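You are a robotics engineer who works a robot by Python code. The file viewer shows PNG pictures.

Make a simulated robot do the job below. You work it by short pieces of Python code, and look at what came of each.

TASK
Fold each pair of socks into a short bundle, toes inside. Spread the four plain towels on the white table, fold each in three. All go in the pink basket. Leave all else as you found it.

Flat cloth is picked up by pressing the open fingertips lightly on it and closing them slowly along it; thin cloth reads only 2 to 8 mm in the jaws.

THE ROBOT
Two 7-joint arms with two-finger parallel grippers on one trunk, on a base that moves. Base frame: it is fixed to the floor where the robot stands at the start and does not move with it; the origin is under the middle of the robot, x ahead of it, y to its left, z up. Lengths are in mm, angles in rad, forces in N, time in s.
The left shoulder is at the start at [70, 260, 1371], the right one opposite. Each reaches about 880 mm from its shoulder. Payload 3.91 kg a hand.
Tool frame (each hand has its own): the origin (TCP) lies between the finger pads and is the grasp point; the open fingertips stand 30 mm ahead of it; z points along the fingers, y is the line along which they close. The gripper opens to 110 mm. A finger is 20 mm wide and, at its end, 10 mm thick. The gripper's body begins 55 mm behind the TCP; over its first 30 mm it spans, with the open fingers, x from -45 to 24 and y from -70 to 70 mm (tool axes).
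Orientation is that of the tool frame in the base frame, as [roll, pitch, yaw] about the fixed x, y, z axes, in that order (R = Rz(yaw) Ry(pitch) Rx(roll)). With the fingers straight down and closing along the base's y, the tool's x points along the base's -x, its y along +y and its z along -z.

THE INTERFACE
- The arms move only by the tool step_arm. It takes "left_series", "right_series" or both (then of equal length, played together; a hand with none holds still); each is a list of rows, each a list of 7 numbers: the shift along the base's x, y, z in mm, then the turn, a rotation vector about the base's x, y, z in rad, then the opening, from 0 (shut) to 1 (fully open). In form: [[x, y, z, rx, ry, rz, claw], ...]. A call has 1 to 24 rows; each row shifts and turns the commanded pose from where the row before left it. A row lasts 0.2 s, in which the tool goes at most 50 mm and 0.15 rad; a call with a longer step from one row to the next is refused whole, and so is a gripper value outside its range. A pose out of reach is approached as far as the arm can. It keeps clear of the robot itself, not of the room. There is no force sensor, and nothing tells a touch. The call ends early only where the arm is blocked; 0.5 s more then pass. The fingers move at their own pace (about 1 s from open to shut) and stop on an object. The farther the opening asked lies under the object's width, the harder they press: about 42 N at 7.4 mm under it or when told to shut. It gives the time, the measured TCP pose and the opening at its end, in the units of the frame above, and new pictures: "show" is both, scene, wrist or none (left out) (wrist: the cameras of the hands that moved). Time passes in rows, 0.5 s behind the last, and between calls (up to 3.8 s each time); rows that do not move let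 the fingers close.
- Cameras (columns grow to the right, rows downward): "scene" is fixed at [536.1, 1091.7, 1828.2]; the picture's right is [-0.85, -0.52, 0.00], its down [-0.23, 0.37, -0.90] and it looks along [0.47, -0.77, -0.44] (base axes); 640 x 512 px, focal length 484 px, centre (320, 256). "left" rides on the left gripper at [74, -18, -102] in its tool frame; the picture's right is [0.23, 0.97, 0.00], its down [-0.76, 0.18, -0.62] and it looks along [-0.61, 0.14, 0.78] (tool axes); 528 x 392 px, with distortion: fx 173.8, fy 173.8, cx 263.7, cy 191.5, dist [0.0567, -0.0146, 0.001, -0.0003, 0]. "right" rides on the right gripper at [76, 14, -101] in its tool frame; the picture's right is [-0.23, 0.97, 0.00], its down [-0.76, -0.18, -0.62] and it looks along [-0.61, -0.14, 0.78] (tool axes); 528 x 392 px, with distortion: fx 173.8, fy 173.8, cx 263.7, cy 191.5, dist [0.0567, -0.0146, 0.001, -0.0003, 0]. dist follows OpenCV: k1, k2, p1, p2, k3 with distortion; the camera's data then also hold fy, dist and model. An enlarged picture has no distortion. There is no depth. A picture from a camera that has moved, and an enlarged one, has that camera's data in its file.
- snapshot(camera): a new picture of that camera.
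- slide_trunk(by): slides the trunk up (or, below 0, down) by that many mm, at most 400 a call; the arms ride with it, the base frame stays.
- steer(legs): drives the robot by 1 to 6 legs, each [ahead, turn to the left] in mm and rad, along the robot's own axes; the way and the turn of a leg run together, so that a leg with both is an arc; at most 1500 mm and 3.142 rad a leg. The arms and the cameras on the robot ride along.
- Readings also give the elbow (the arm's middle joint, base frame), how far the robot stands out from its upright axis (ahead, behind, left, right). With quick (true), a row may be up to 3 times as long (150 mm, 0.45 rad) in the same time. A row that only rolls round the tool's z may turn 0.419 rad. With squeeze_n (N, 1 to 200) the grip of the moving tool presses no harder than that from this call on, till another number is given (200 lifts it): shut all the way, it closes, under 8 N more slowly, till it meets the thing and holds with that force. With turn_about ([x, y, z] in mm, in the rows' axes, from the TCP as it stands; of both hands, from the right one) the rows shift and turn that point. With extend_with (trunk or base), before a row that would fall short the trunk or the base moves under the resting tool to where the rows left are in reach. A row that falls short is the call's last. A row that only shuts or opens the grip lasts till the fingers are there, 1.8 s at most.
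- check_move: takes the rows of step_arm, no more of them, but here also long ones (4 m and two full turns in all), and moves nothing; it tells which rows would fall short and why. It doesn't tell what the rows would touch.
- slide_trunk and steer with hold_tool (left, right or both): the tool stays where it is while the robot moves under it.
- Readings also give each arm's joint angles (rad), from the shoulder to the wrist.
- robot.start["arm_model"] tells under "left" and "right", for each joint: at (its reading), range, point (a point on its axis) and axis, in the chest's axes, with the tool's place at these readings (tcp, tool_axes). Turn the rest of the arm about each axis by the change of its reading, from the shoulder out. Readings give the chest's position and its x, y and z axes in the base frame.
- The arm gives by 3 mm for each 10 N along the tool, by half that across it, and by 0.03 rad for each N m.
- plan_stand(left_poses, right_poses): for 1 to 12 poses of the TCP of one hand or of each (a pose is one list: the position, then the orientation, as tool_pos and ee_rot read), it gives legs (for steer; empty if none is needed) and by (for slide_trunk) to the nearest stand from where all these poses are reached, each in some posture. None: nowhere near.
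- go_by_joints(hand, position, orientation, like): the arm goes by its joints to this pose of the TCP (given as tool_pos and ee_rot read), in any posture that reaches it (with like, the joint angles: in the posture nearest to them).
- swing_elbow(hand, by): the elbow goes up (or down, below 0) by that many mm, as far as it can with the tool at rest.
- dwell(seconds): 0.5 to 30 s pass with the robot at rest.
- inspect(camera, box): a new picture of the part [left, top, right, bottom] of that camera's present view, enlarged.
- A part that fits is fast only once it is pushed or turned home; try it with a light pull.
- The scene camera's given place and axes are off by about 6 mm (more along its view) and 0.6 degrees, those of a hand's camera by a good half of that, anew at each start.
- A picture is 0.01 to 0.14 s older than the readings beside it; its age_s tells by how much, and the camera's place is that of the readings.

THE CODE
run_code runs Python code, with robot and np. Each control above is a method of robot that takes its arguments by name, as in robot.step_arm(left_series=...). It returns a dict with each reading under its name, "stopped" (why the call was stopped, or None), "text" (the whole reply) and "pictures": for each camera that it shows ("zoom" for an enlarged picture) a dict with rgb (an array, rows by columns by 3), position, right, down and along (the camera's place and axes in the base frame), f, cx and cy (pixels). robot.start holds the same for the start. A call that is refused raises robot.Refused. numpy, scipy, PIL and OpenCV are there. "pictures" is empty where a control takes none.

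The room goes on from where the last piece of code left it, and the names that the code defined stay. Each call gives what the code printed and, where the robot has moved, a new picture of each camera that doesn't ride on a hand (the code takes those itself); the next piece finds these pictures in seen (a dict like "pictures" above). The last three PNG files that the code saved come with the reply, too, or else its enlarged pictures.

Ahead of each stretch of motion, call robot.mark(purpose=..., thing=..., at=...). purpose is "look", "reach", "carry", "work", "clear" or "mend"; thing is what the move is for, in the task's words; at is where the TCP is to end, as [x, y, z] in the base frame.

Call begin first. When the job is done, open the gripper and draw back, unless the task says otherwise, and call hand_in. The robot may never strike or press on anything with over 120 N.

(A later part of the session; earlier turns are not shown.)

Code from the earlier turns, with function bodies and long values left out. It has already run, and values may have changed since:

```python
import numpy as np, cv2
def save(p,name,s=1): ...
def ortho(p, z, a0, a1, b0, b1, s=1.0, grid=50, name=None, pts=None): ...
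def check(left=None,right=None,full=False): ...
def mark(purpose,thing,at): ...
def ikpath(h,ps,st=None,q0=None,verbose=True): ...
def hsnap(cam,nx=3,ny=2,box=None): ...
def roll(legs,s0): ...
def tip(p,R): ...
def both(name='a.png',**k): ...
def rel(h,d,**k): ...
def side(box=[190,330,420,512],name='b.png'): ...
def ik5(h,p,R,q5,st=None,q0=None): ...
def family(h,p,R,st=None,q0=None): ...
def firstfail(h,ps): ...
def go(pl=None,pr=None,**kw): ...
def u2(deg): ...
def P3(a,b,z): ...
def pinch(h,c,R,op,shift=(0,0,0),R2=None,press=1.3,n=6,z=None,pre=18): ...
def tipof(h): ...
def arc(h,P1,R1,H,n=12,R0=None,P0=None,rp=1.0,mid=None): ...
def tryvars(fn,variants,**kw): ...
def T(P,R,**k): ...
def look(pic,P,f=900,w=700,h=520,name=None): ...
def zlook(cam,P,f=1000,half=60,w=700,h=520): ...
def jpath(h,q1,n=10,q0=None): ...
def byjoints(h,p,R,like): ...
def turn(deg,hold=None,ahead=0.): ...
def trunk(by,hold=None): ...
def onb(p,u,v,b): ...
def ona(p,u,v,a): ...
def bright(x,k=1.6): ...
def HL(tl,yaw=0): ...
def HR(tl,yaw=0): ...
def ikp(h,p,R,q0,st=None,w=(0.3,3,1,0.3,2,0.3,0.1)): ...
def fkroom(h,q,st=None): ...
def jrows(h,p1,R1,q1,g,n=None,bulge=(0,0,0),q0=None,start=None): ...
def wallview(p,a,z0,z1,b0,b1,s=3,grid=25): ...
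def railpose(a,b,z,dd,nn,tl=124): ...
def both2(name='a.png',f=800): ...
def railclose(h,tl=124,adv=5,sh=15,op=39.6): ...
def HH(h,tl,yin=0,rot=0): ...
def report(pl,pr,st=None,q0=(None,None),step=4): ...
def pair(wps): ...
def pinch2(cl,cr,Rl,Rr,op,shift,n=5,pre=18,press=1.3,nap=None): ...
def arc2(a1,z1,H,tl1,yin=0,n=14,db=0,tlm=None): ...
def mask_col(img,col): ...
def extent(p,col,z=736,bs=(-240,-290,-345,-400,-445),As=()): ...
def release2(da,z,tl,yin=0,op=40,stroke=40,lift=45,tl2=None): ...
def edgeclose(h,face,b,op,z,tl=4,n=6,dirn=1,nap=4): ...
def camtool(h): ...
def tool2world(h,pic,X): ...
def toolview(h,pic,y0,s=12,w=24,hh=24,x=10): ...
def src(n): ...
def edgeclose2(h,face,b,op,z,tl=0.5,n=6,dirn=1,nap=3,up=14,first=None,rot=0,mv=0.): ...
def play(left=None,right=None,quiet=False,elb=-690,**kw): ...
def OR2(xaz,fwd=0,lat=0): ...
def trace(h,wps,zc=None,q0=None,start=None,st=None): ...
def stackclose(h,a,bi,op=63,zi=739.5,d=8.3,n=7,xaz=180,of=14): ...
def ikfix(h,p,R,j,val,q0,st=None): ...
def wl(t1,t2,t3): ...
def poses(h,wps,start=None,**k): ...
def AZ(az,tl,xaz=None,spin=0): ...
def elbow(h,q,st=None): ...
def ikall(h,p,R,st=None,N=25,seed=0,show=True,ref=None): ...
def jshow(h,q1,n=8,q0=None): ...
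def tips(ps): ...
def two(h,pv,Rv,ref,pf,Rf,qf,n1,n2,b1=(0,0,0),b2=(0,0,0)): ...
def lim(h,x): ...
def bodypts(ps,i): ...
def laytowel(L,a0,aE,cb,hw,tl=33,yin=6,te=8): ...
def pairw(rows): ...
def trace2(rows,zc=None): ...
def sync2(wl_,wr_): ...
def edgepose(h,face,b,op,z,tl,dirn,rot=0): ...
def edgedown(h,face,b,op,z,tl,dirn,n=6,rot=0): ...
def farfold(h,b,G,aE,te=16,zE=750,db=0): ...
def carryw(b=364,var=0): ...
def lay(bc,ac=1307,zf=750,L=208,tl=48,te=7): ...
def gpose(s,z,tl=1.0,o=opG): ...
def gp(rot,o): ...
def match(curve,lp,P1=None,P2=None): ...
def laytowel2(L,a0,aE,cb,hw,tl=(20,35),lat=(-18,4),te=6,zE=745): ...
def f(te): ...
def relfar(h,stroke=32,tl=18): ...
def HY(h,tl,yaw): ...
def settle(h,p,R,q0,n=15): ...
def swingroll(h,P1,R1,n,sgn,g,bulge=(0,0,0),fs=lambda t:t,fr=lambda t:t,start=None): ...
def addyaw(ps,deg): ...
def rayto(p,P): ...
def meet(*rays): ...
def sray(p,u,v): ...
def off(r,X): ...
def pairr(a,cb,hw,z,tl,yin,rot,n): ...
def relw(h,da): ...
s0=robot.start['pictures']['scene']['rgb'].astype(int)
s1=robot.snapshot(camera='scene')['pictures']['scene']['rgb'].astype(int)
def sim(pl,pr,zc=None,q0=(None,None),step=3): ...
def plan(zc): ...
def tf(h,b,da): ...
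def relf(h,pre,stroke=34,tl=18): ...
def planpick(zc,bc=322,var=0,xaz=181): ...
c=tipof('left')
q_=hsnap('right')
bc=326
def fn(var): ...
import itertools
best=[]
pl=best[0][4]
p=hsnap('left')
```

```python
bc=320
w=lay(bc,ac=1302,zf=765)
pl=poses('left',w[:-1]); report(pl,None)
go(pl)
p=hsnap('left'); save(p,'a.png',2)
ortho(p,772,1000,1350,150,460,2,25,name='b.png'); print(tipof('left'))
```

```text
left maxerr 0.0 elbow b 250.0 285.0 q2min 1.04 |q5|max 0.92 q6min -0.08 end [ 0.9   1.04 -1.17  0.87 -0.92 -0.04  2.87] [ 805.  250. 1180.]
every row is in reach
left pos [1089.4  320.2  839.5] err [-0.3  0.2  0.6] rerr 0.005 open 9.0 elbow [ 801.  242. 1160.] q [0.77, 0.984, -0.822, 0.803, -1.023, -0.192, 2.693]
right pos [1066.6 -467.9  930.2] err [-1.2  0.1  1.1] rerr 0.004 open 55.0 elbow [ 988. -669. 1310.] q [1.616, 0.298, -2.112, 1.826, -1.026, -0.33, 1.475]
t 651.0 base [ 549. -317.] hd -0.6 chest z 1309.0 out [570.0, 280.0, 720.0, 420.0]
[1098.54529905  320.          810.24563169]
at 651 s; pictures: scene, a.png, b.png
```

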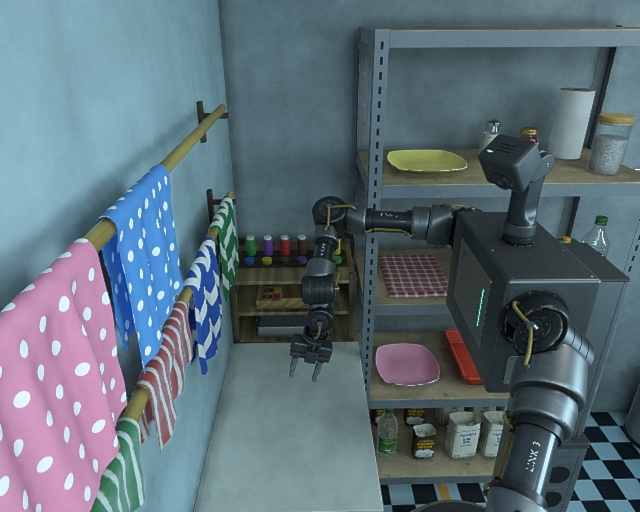

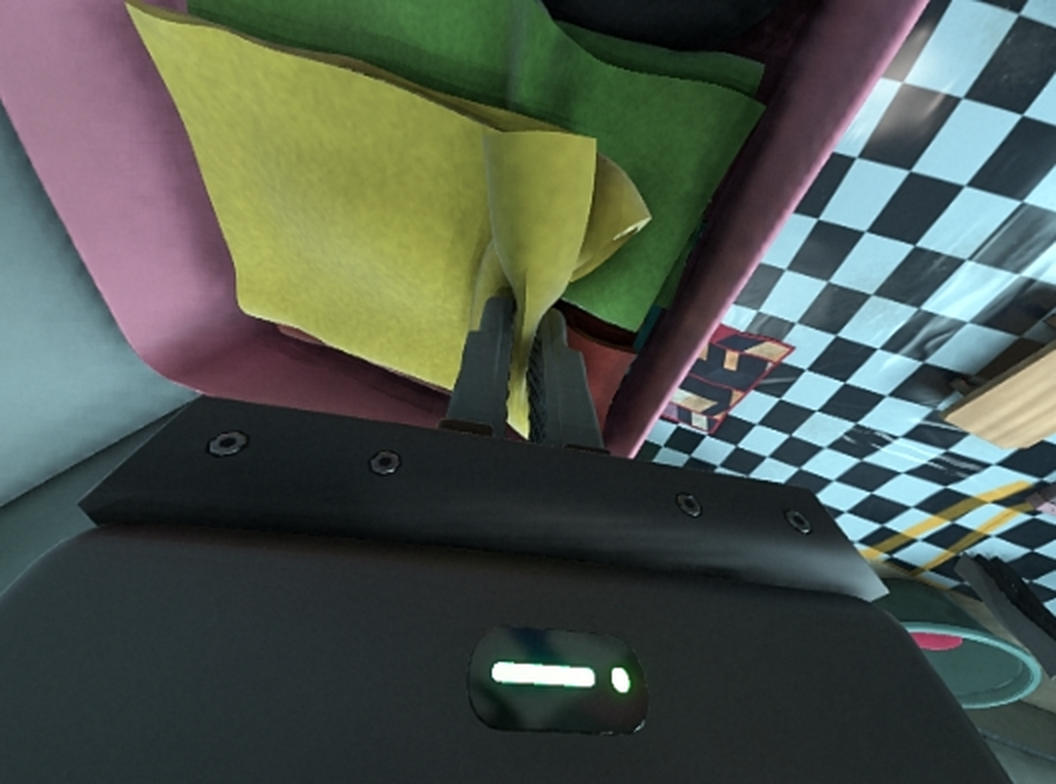

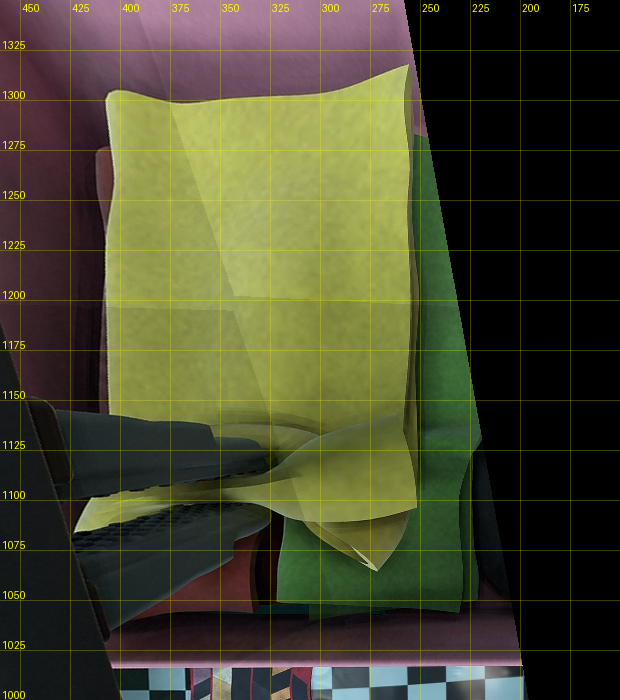

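```python
pl=poses('left',[T([1093,bc+2,786],OR2(270,10,0),n=2),dict(n=1)]); report(pl,None); go(pl)
mark('clear','yellow towel',[1110,bc,930])
pl=poses('left',[T([1090,bc+2,786],OR2(270,10,0),g=.2,n=2),T([1082,bc+2,788],OR2(270,10,0),g=.34,n=2),T([1082,bc+2,826],OR2(270,11,0),n=2),T([1110,bc,935],OR2(270,24,0),n=3)]); report(pl,None)
go(pl)
p=hsnap('left'); save(p,'a.png',2)
ortho(p,772,1000,1350,90,460,2,25,name='b.png'); print(tipof('left'))
```

```text
left maxerr 0.1 elbow b 197.0 225.0 q2min 0.82 |q5|max 1.07 q6min -0.19 end [ 0.95  0.82 -0.98  0.37 -1.07 -0.13  2.51] [ 863.  197. 1162.]
every row is in reach
left pos [1088.   322.2  815.8] err [0.2 0.2 0.3] rerr 0.005 open 9.0 elbow [ 858.  200. 1161.] q [0.935, 0.827, -0.949, 0.398, -1.075, -0.161, 2.51]
right pos [1066.7 -467.7  930.1] err [-1.1  0.3  1. ] rerr 0.004 open 55.0 elbow [ 988. -669. 1310.] q [1.616, 0.298, -2.112, 1.826, -1.026, -0.33, 1.475]
t 652.2 base [ 549. -317.] hd -0.6 chest z 1309.0 out [580.0, 280.0, 720.0, 420.0]
left maxerr 0.0 elbow b 201.0 282.0 q2min 0.83 |q5|max 1.17 q6min -0.25 end [ 0.78  1.18 -0.7   1.19 -1.15 -0.23  2.92] [ 759.  282. 1211.]
every row is in reach
left pos [1097.9  319.1  963.3] err [ 0.1 -0.9  0.9] rerr 0.004 open 37.8 elbow [ 759.  283. 1212.] q [0.791, 1.183, -0.714, 1.192, -1.15, -0.225, 2.927]
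right pos [1066.9 -468.3  929.8] err [-0.8 -0.3  0.7] rerr 0.004 open 55.0 elbow [ 988. -669. 1309.] q [1.614, 0.298, -2.112, 1.826, -1.026, -0.33, 1.475]
t 654.5 base [ 549. -317.] hd -0.7 chest z 1309.0 out [580.0, 280.0, 710.0, 420.0]
[1110.  320.  935.]
at 655 s; pictures: scene, a.png, b.png
```

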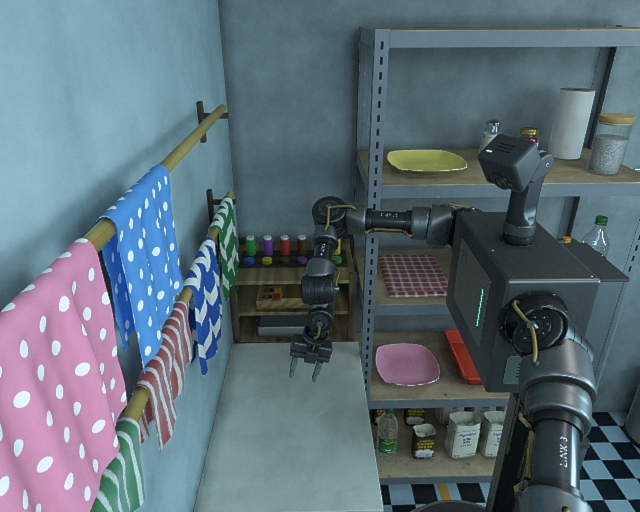

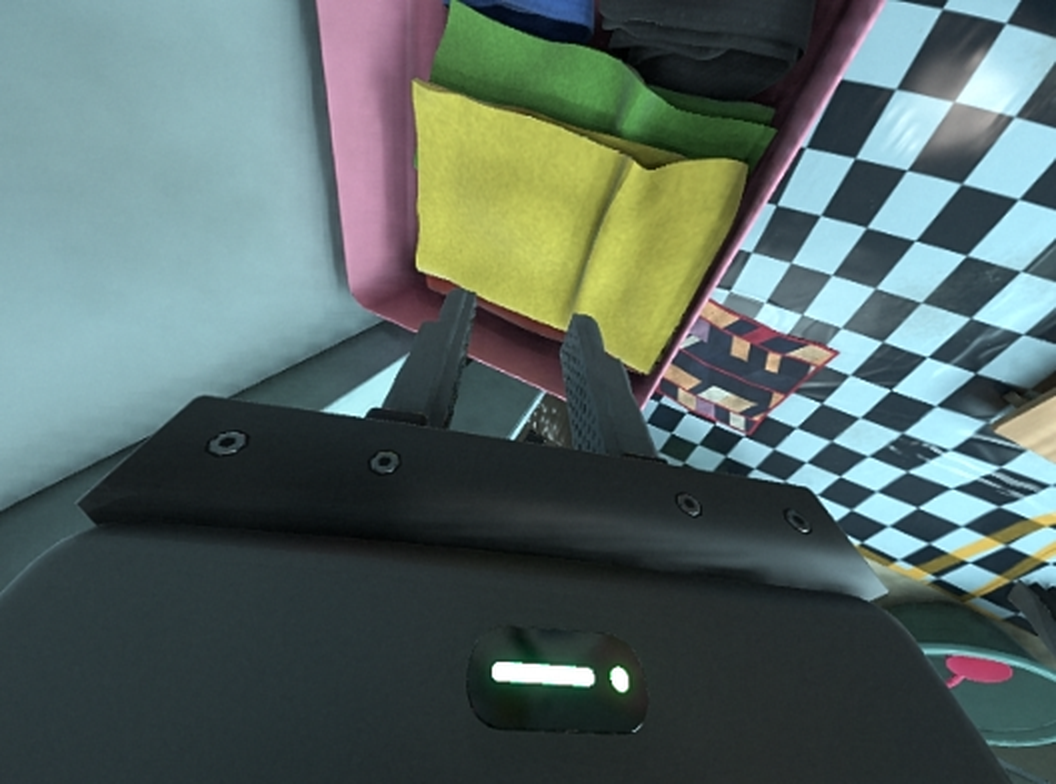

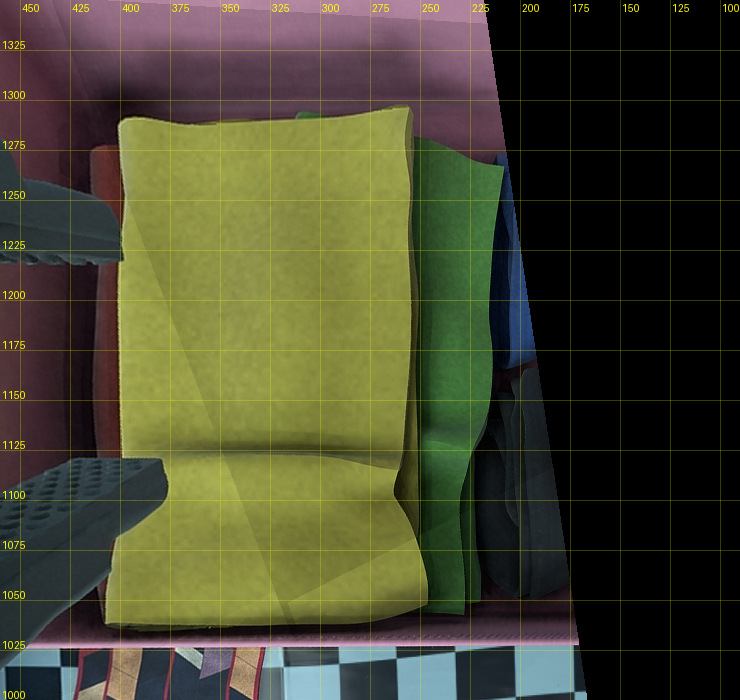

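```python
mark('clear','pink basket',[1080,230,1050])
pl=poses('left',[T([1080,230,1050],OR2(266,27,0),g=0.8,n=6)]); report(pl,None)
go(pl)
p=hsnap('left'); save(p,'a.png',2)
ortho(p,770,990,1360,60,480,2,50,name='b.png')
s0=robot.start['pictures']['scene']['rgb']; s1=robot.snapshot(camera='scene')['pictures']['scene']['rgb']
save(np.hstack([s0,s1]),'c.png',1.3)
```

```text
left maxerr 47.2 elbow b 276.0 290.0 q2min 1.11 |q5|max 1.44 q6min -0.44 end [ 0.46  1.19 -0.05  1.62 -1.44 -0.29  2.97] [ 721.  290. 1195.]
left hand would fall short: row 3, 4, 5, 6 (row 3: joint 5, 7 at its end (1 is at the shoulder); short by 12.0 mm and 0.0 rad; another posture of the arm reaches the last pose; with extend_with the robot looks for a place from which the rows are in reach)
Traceback (most recent call last):
  File "code294", line 3, in <module>
    go(pl)
    ~~^^^^
  File "code32", line 4, in go
    if 'every row' not in r['text']: raise RuntimeError('not in reach')
                                     ^^^^^^^^^^^^^^^^^^^^^^^^^^^^^^^^^^
RuntimeError: not in reach
at 655 s; pictures: scene
```

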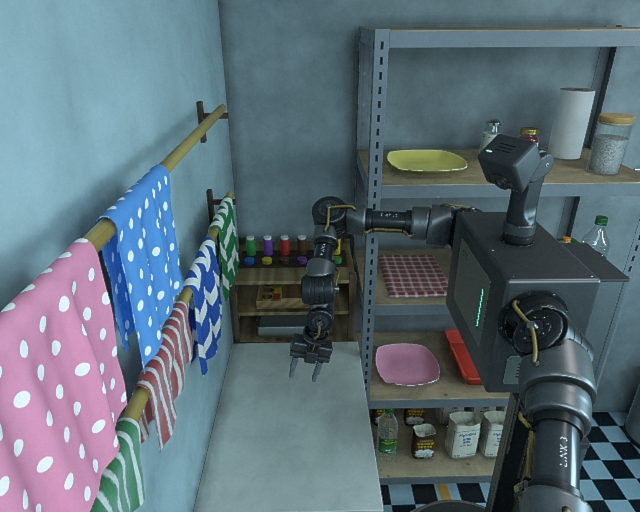

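```python
for xaz,t in ((250,30),(240,30),(230,30),(220,30)):
    pl=poses('left',[T([1090,240,1040],OR2(xaz,t,0),g=0.8,n=6)])
    o=ikpath('left',pl,None,None,verbose=False); print(xaz,max(k[1] for k in o).round(1),o[-1][0].round(2))
    if max(k[1] for k in o)<0.5 and abs(o[-1][0][4])<1.38 and o[-1][0][6]<2.95: break
go(pl)
p=hsnap('left'); save(p,'a.png',2)
ortho(p,770,990,1360,60,480,2,50,name='b.png')
s0=robot.start['pictures']['scene']['rgb']; s1=robot.snapshot(camera='scene')['pictures']['scene']['rgb']
save(np.hstack([s0,s1]),'c.png',1.3)
```

```text
250 6.2 [ 0.56  1.22 -0.21  1.7  -1.44 -0.37  2.97]
240 0.0 [ 0.82  1.35 -0.66  1.74 -1.25 -0.28  2.92]
every row is in reach
left pos [1074.5  239.9 1067.1] err [-0.5 -0.1  1.1] rerr 0.001 open 88.0 elbow [ 720.  304. 1255.] q [0.815, 1.34, -0.644, 1.747, -1.267, -0.283, 2.925]
right pos [1067.1 -468.   929.8] err [-0.6  0.   0.7] rerr 0.004 open 55.0 elbow [ 988. -669. 1310.] q [1.614, 0.298, -2.112, 1.826, -1.026, -0.33, 1.475]
t 656.9 base [ 549. -317.] hd -0.6 chest z 1309.0 out [580.0, 280.0, 700.0, 420.0]
at 657 s; pictures: scene, a.png, b.png, c.png
```

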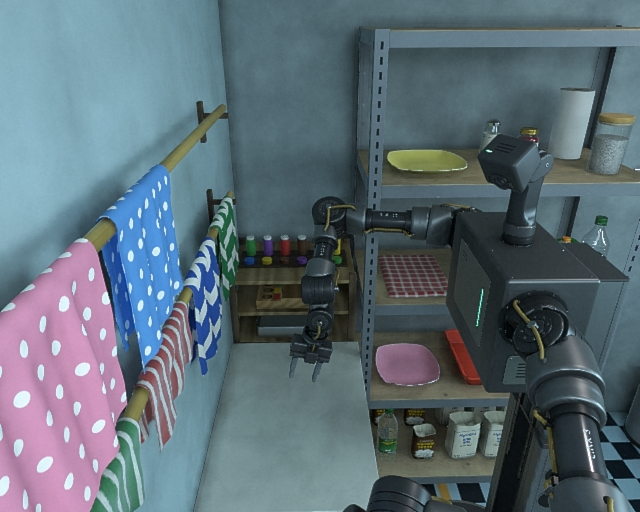

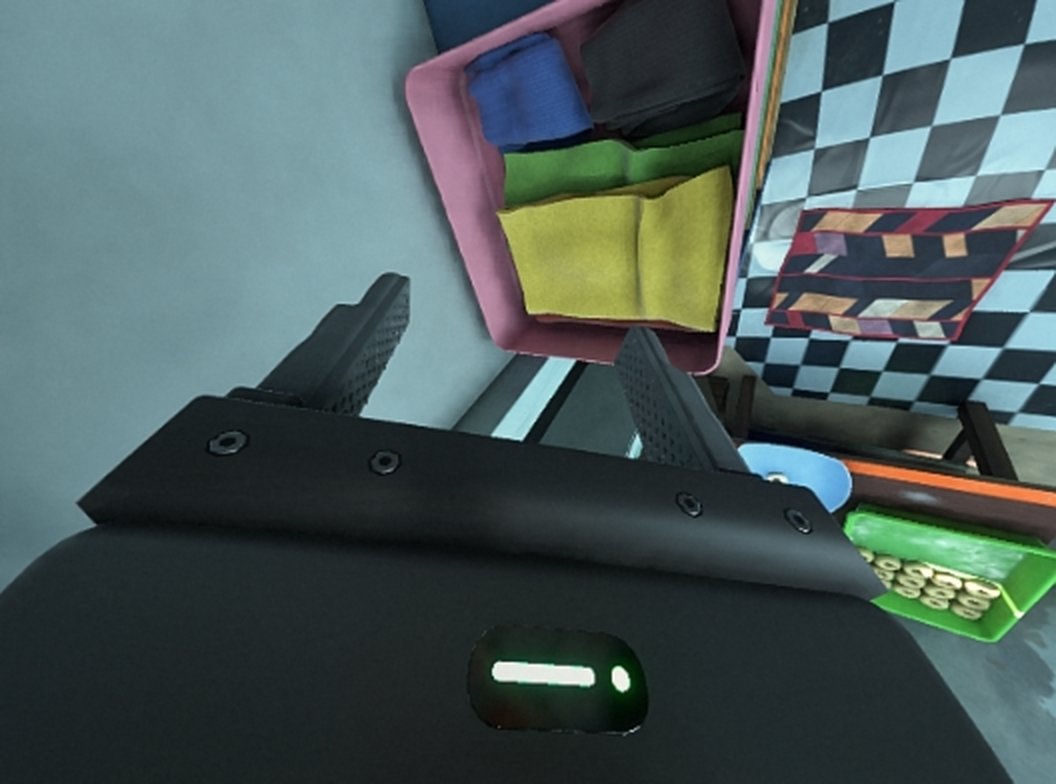

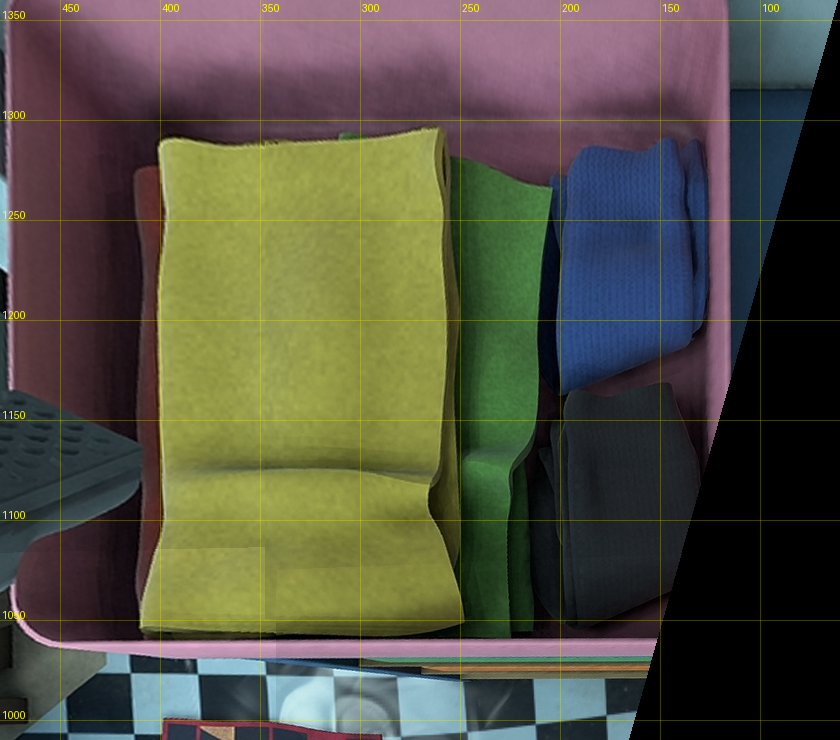

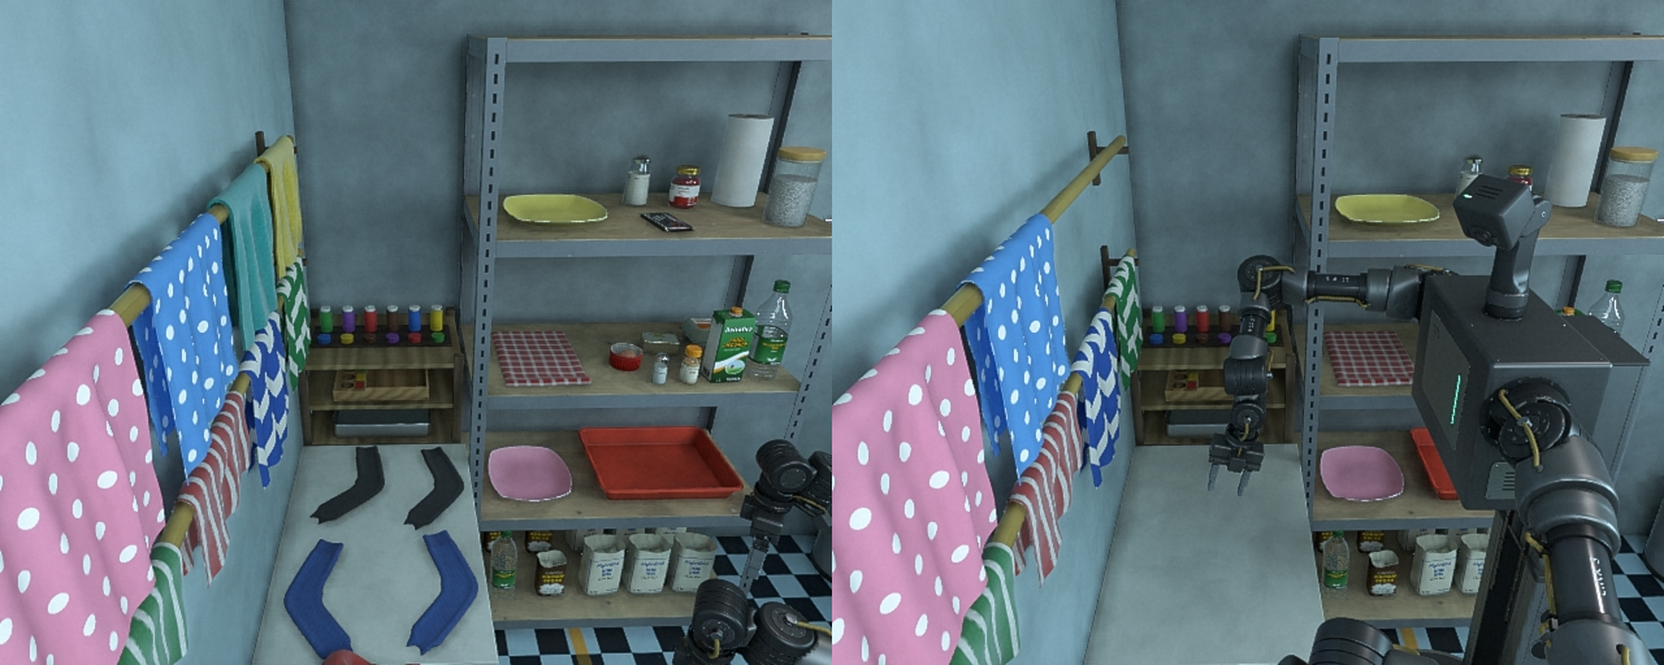

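Request:
hand_in()

```text
Handed in.
```

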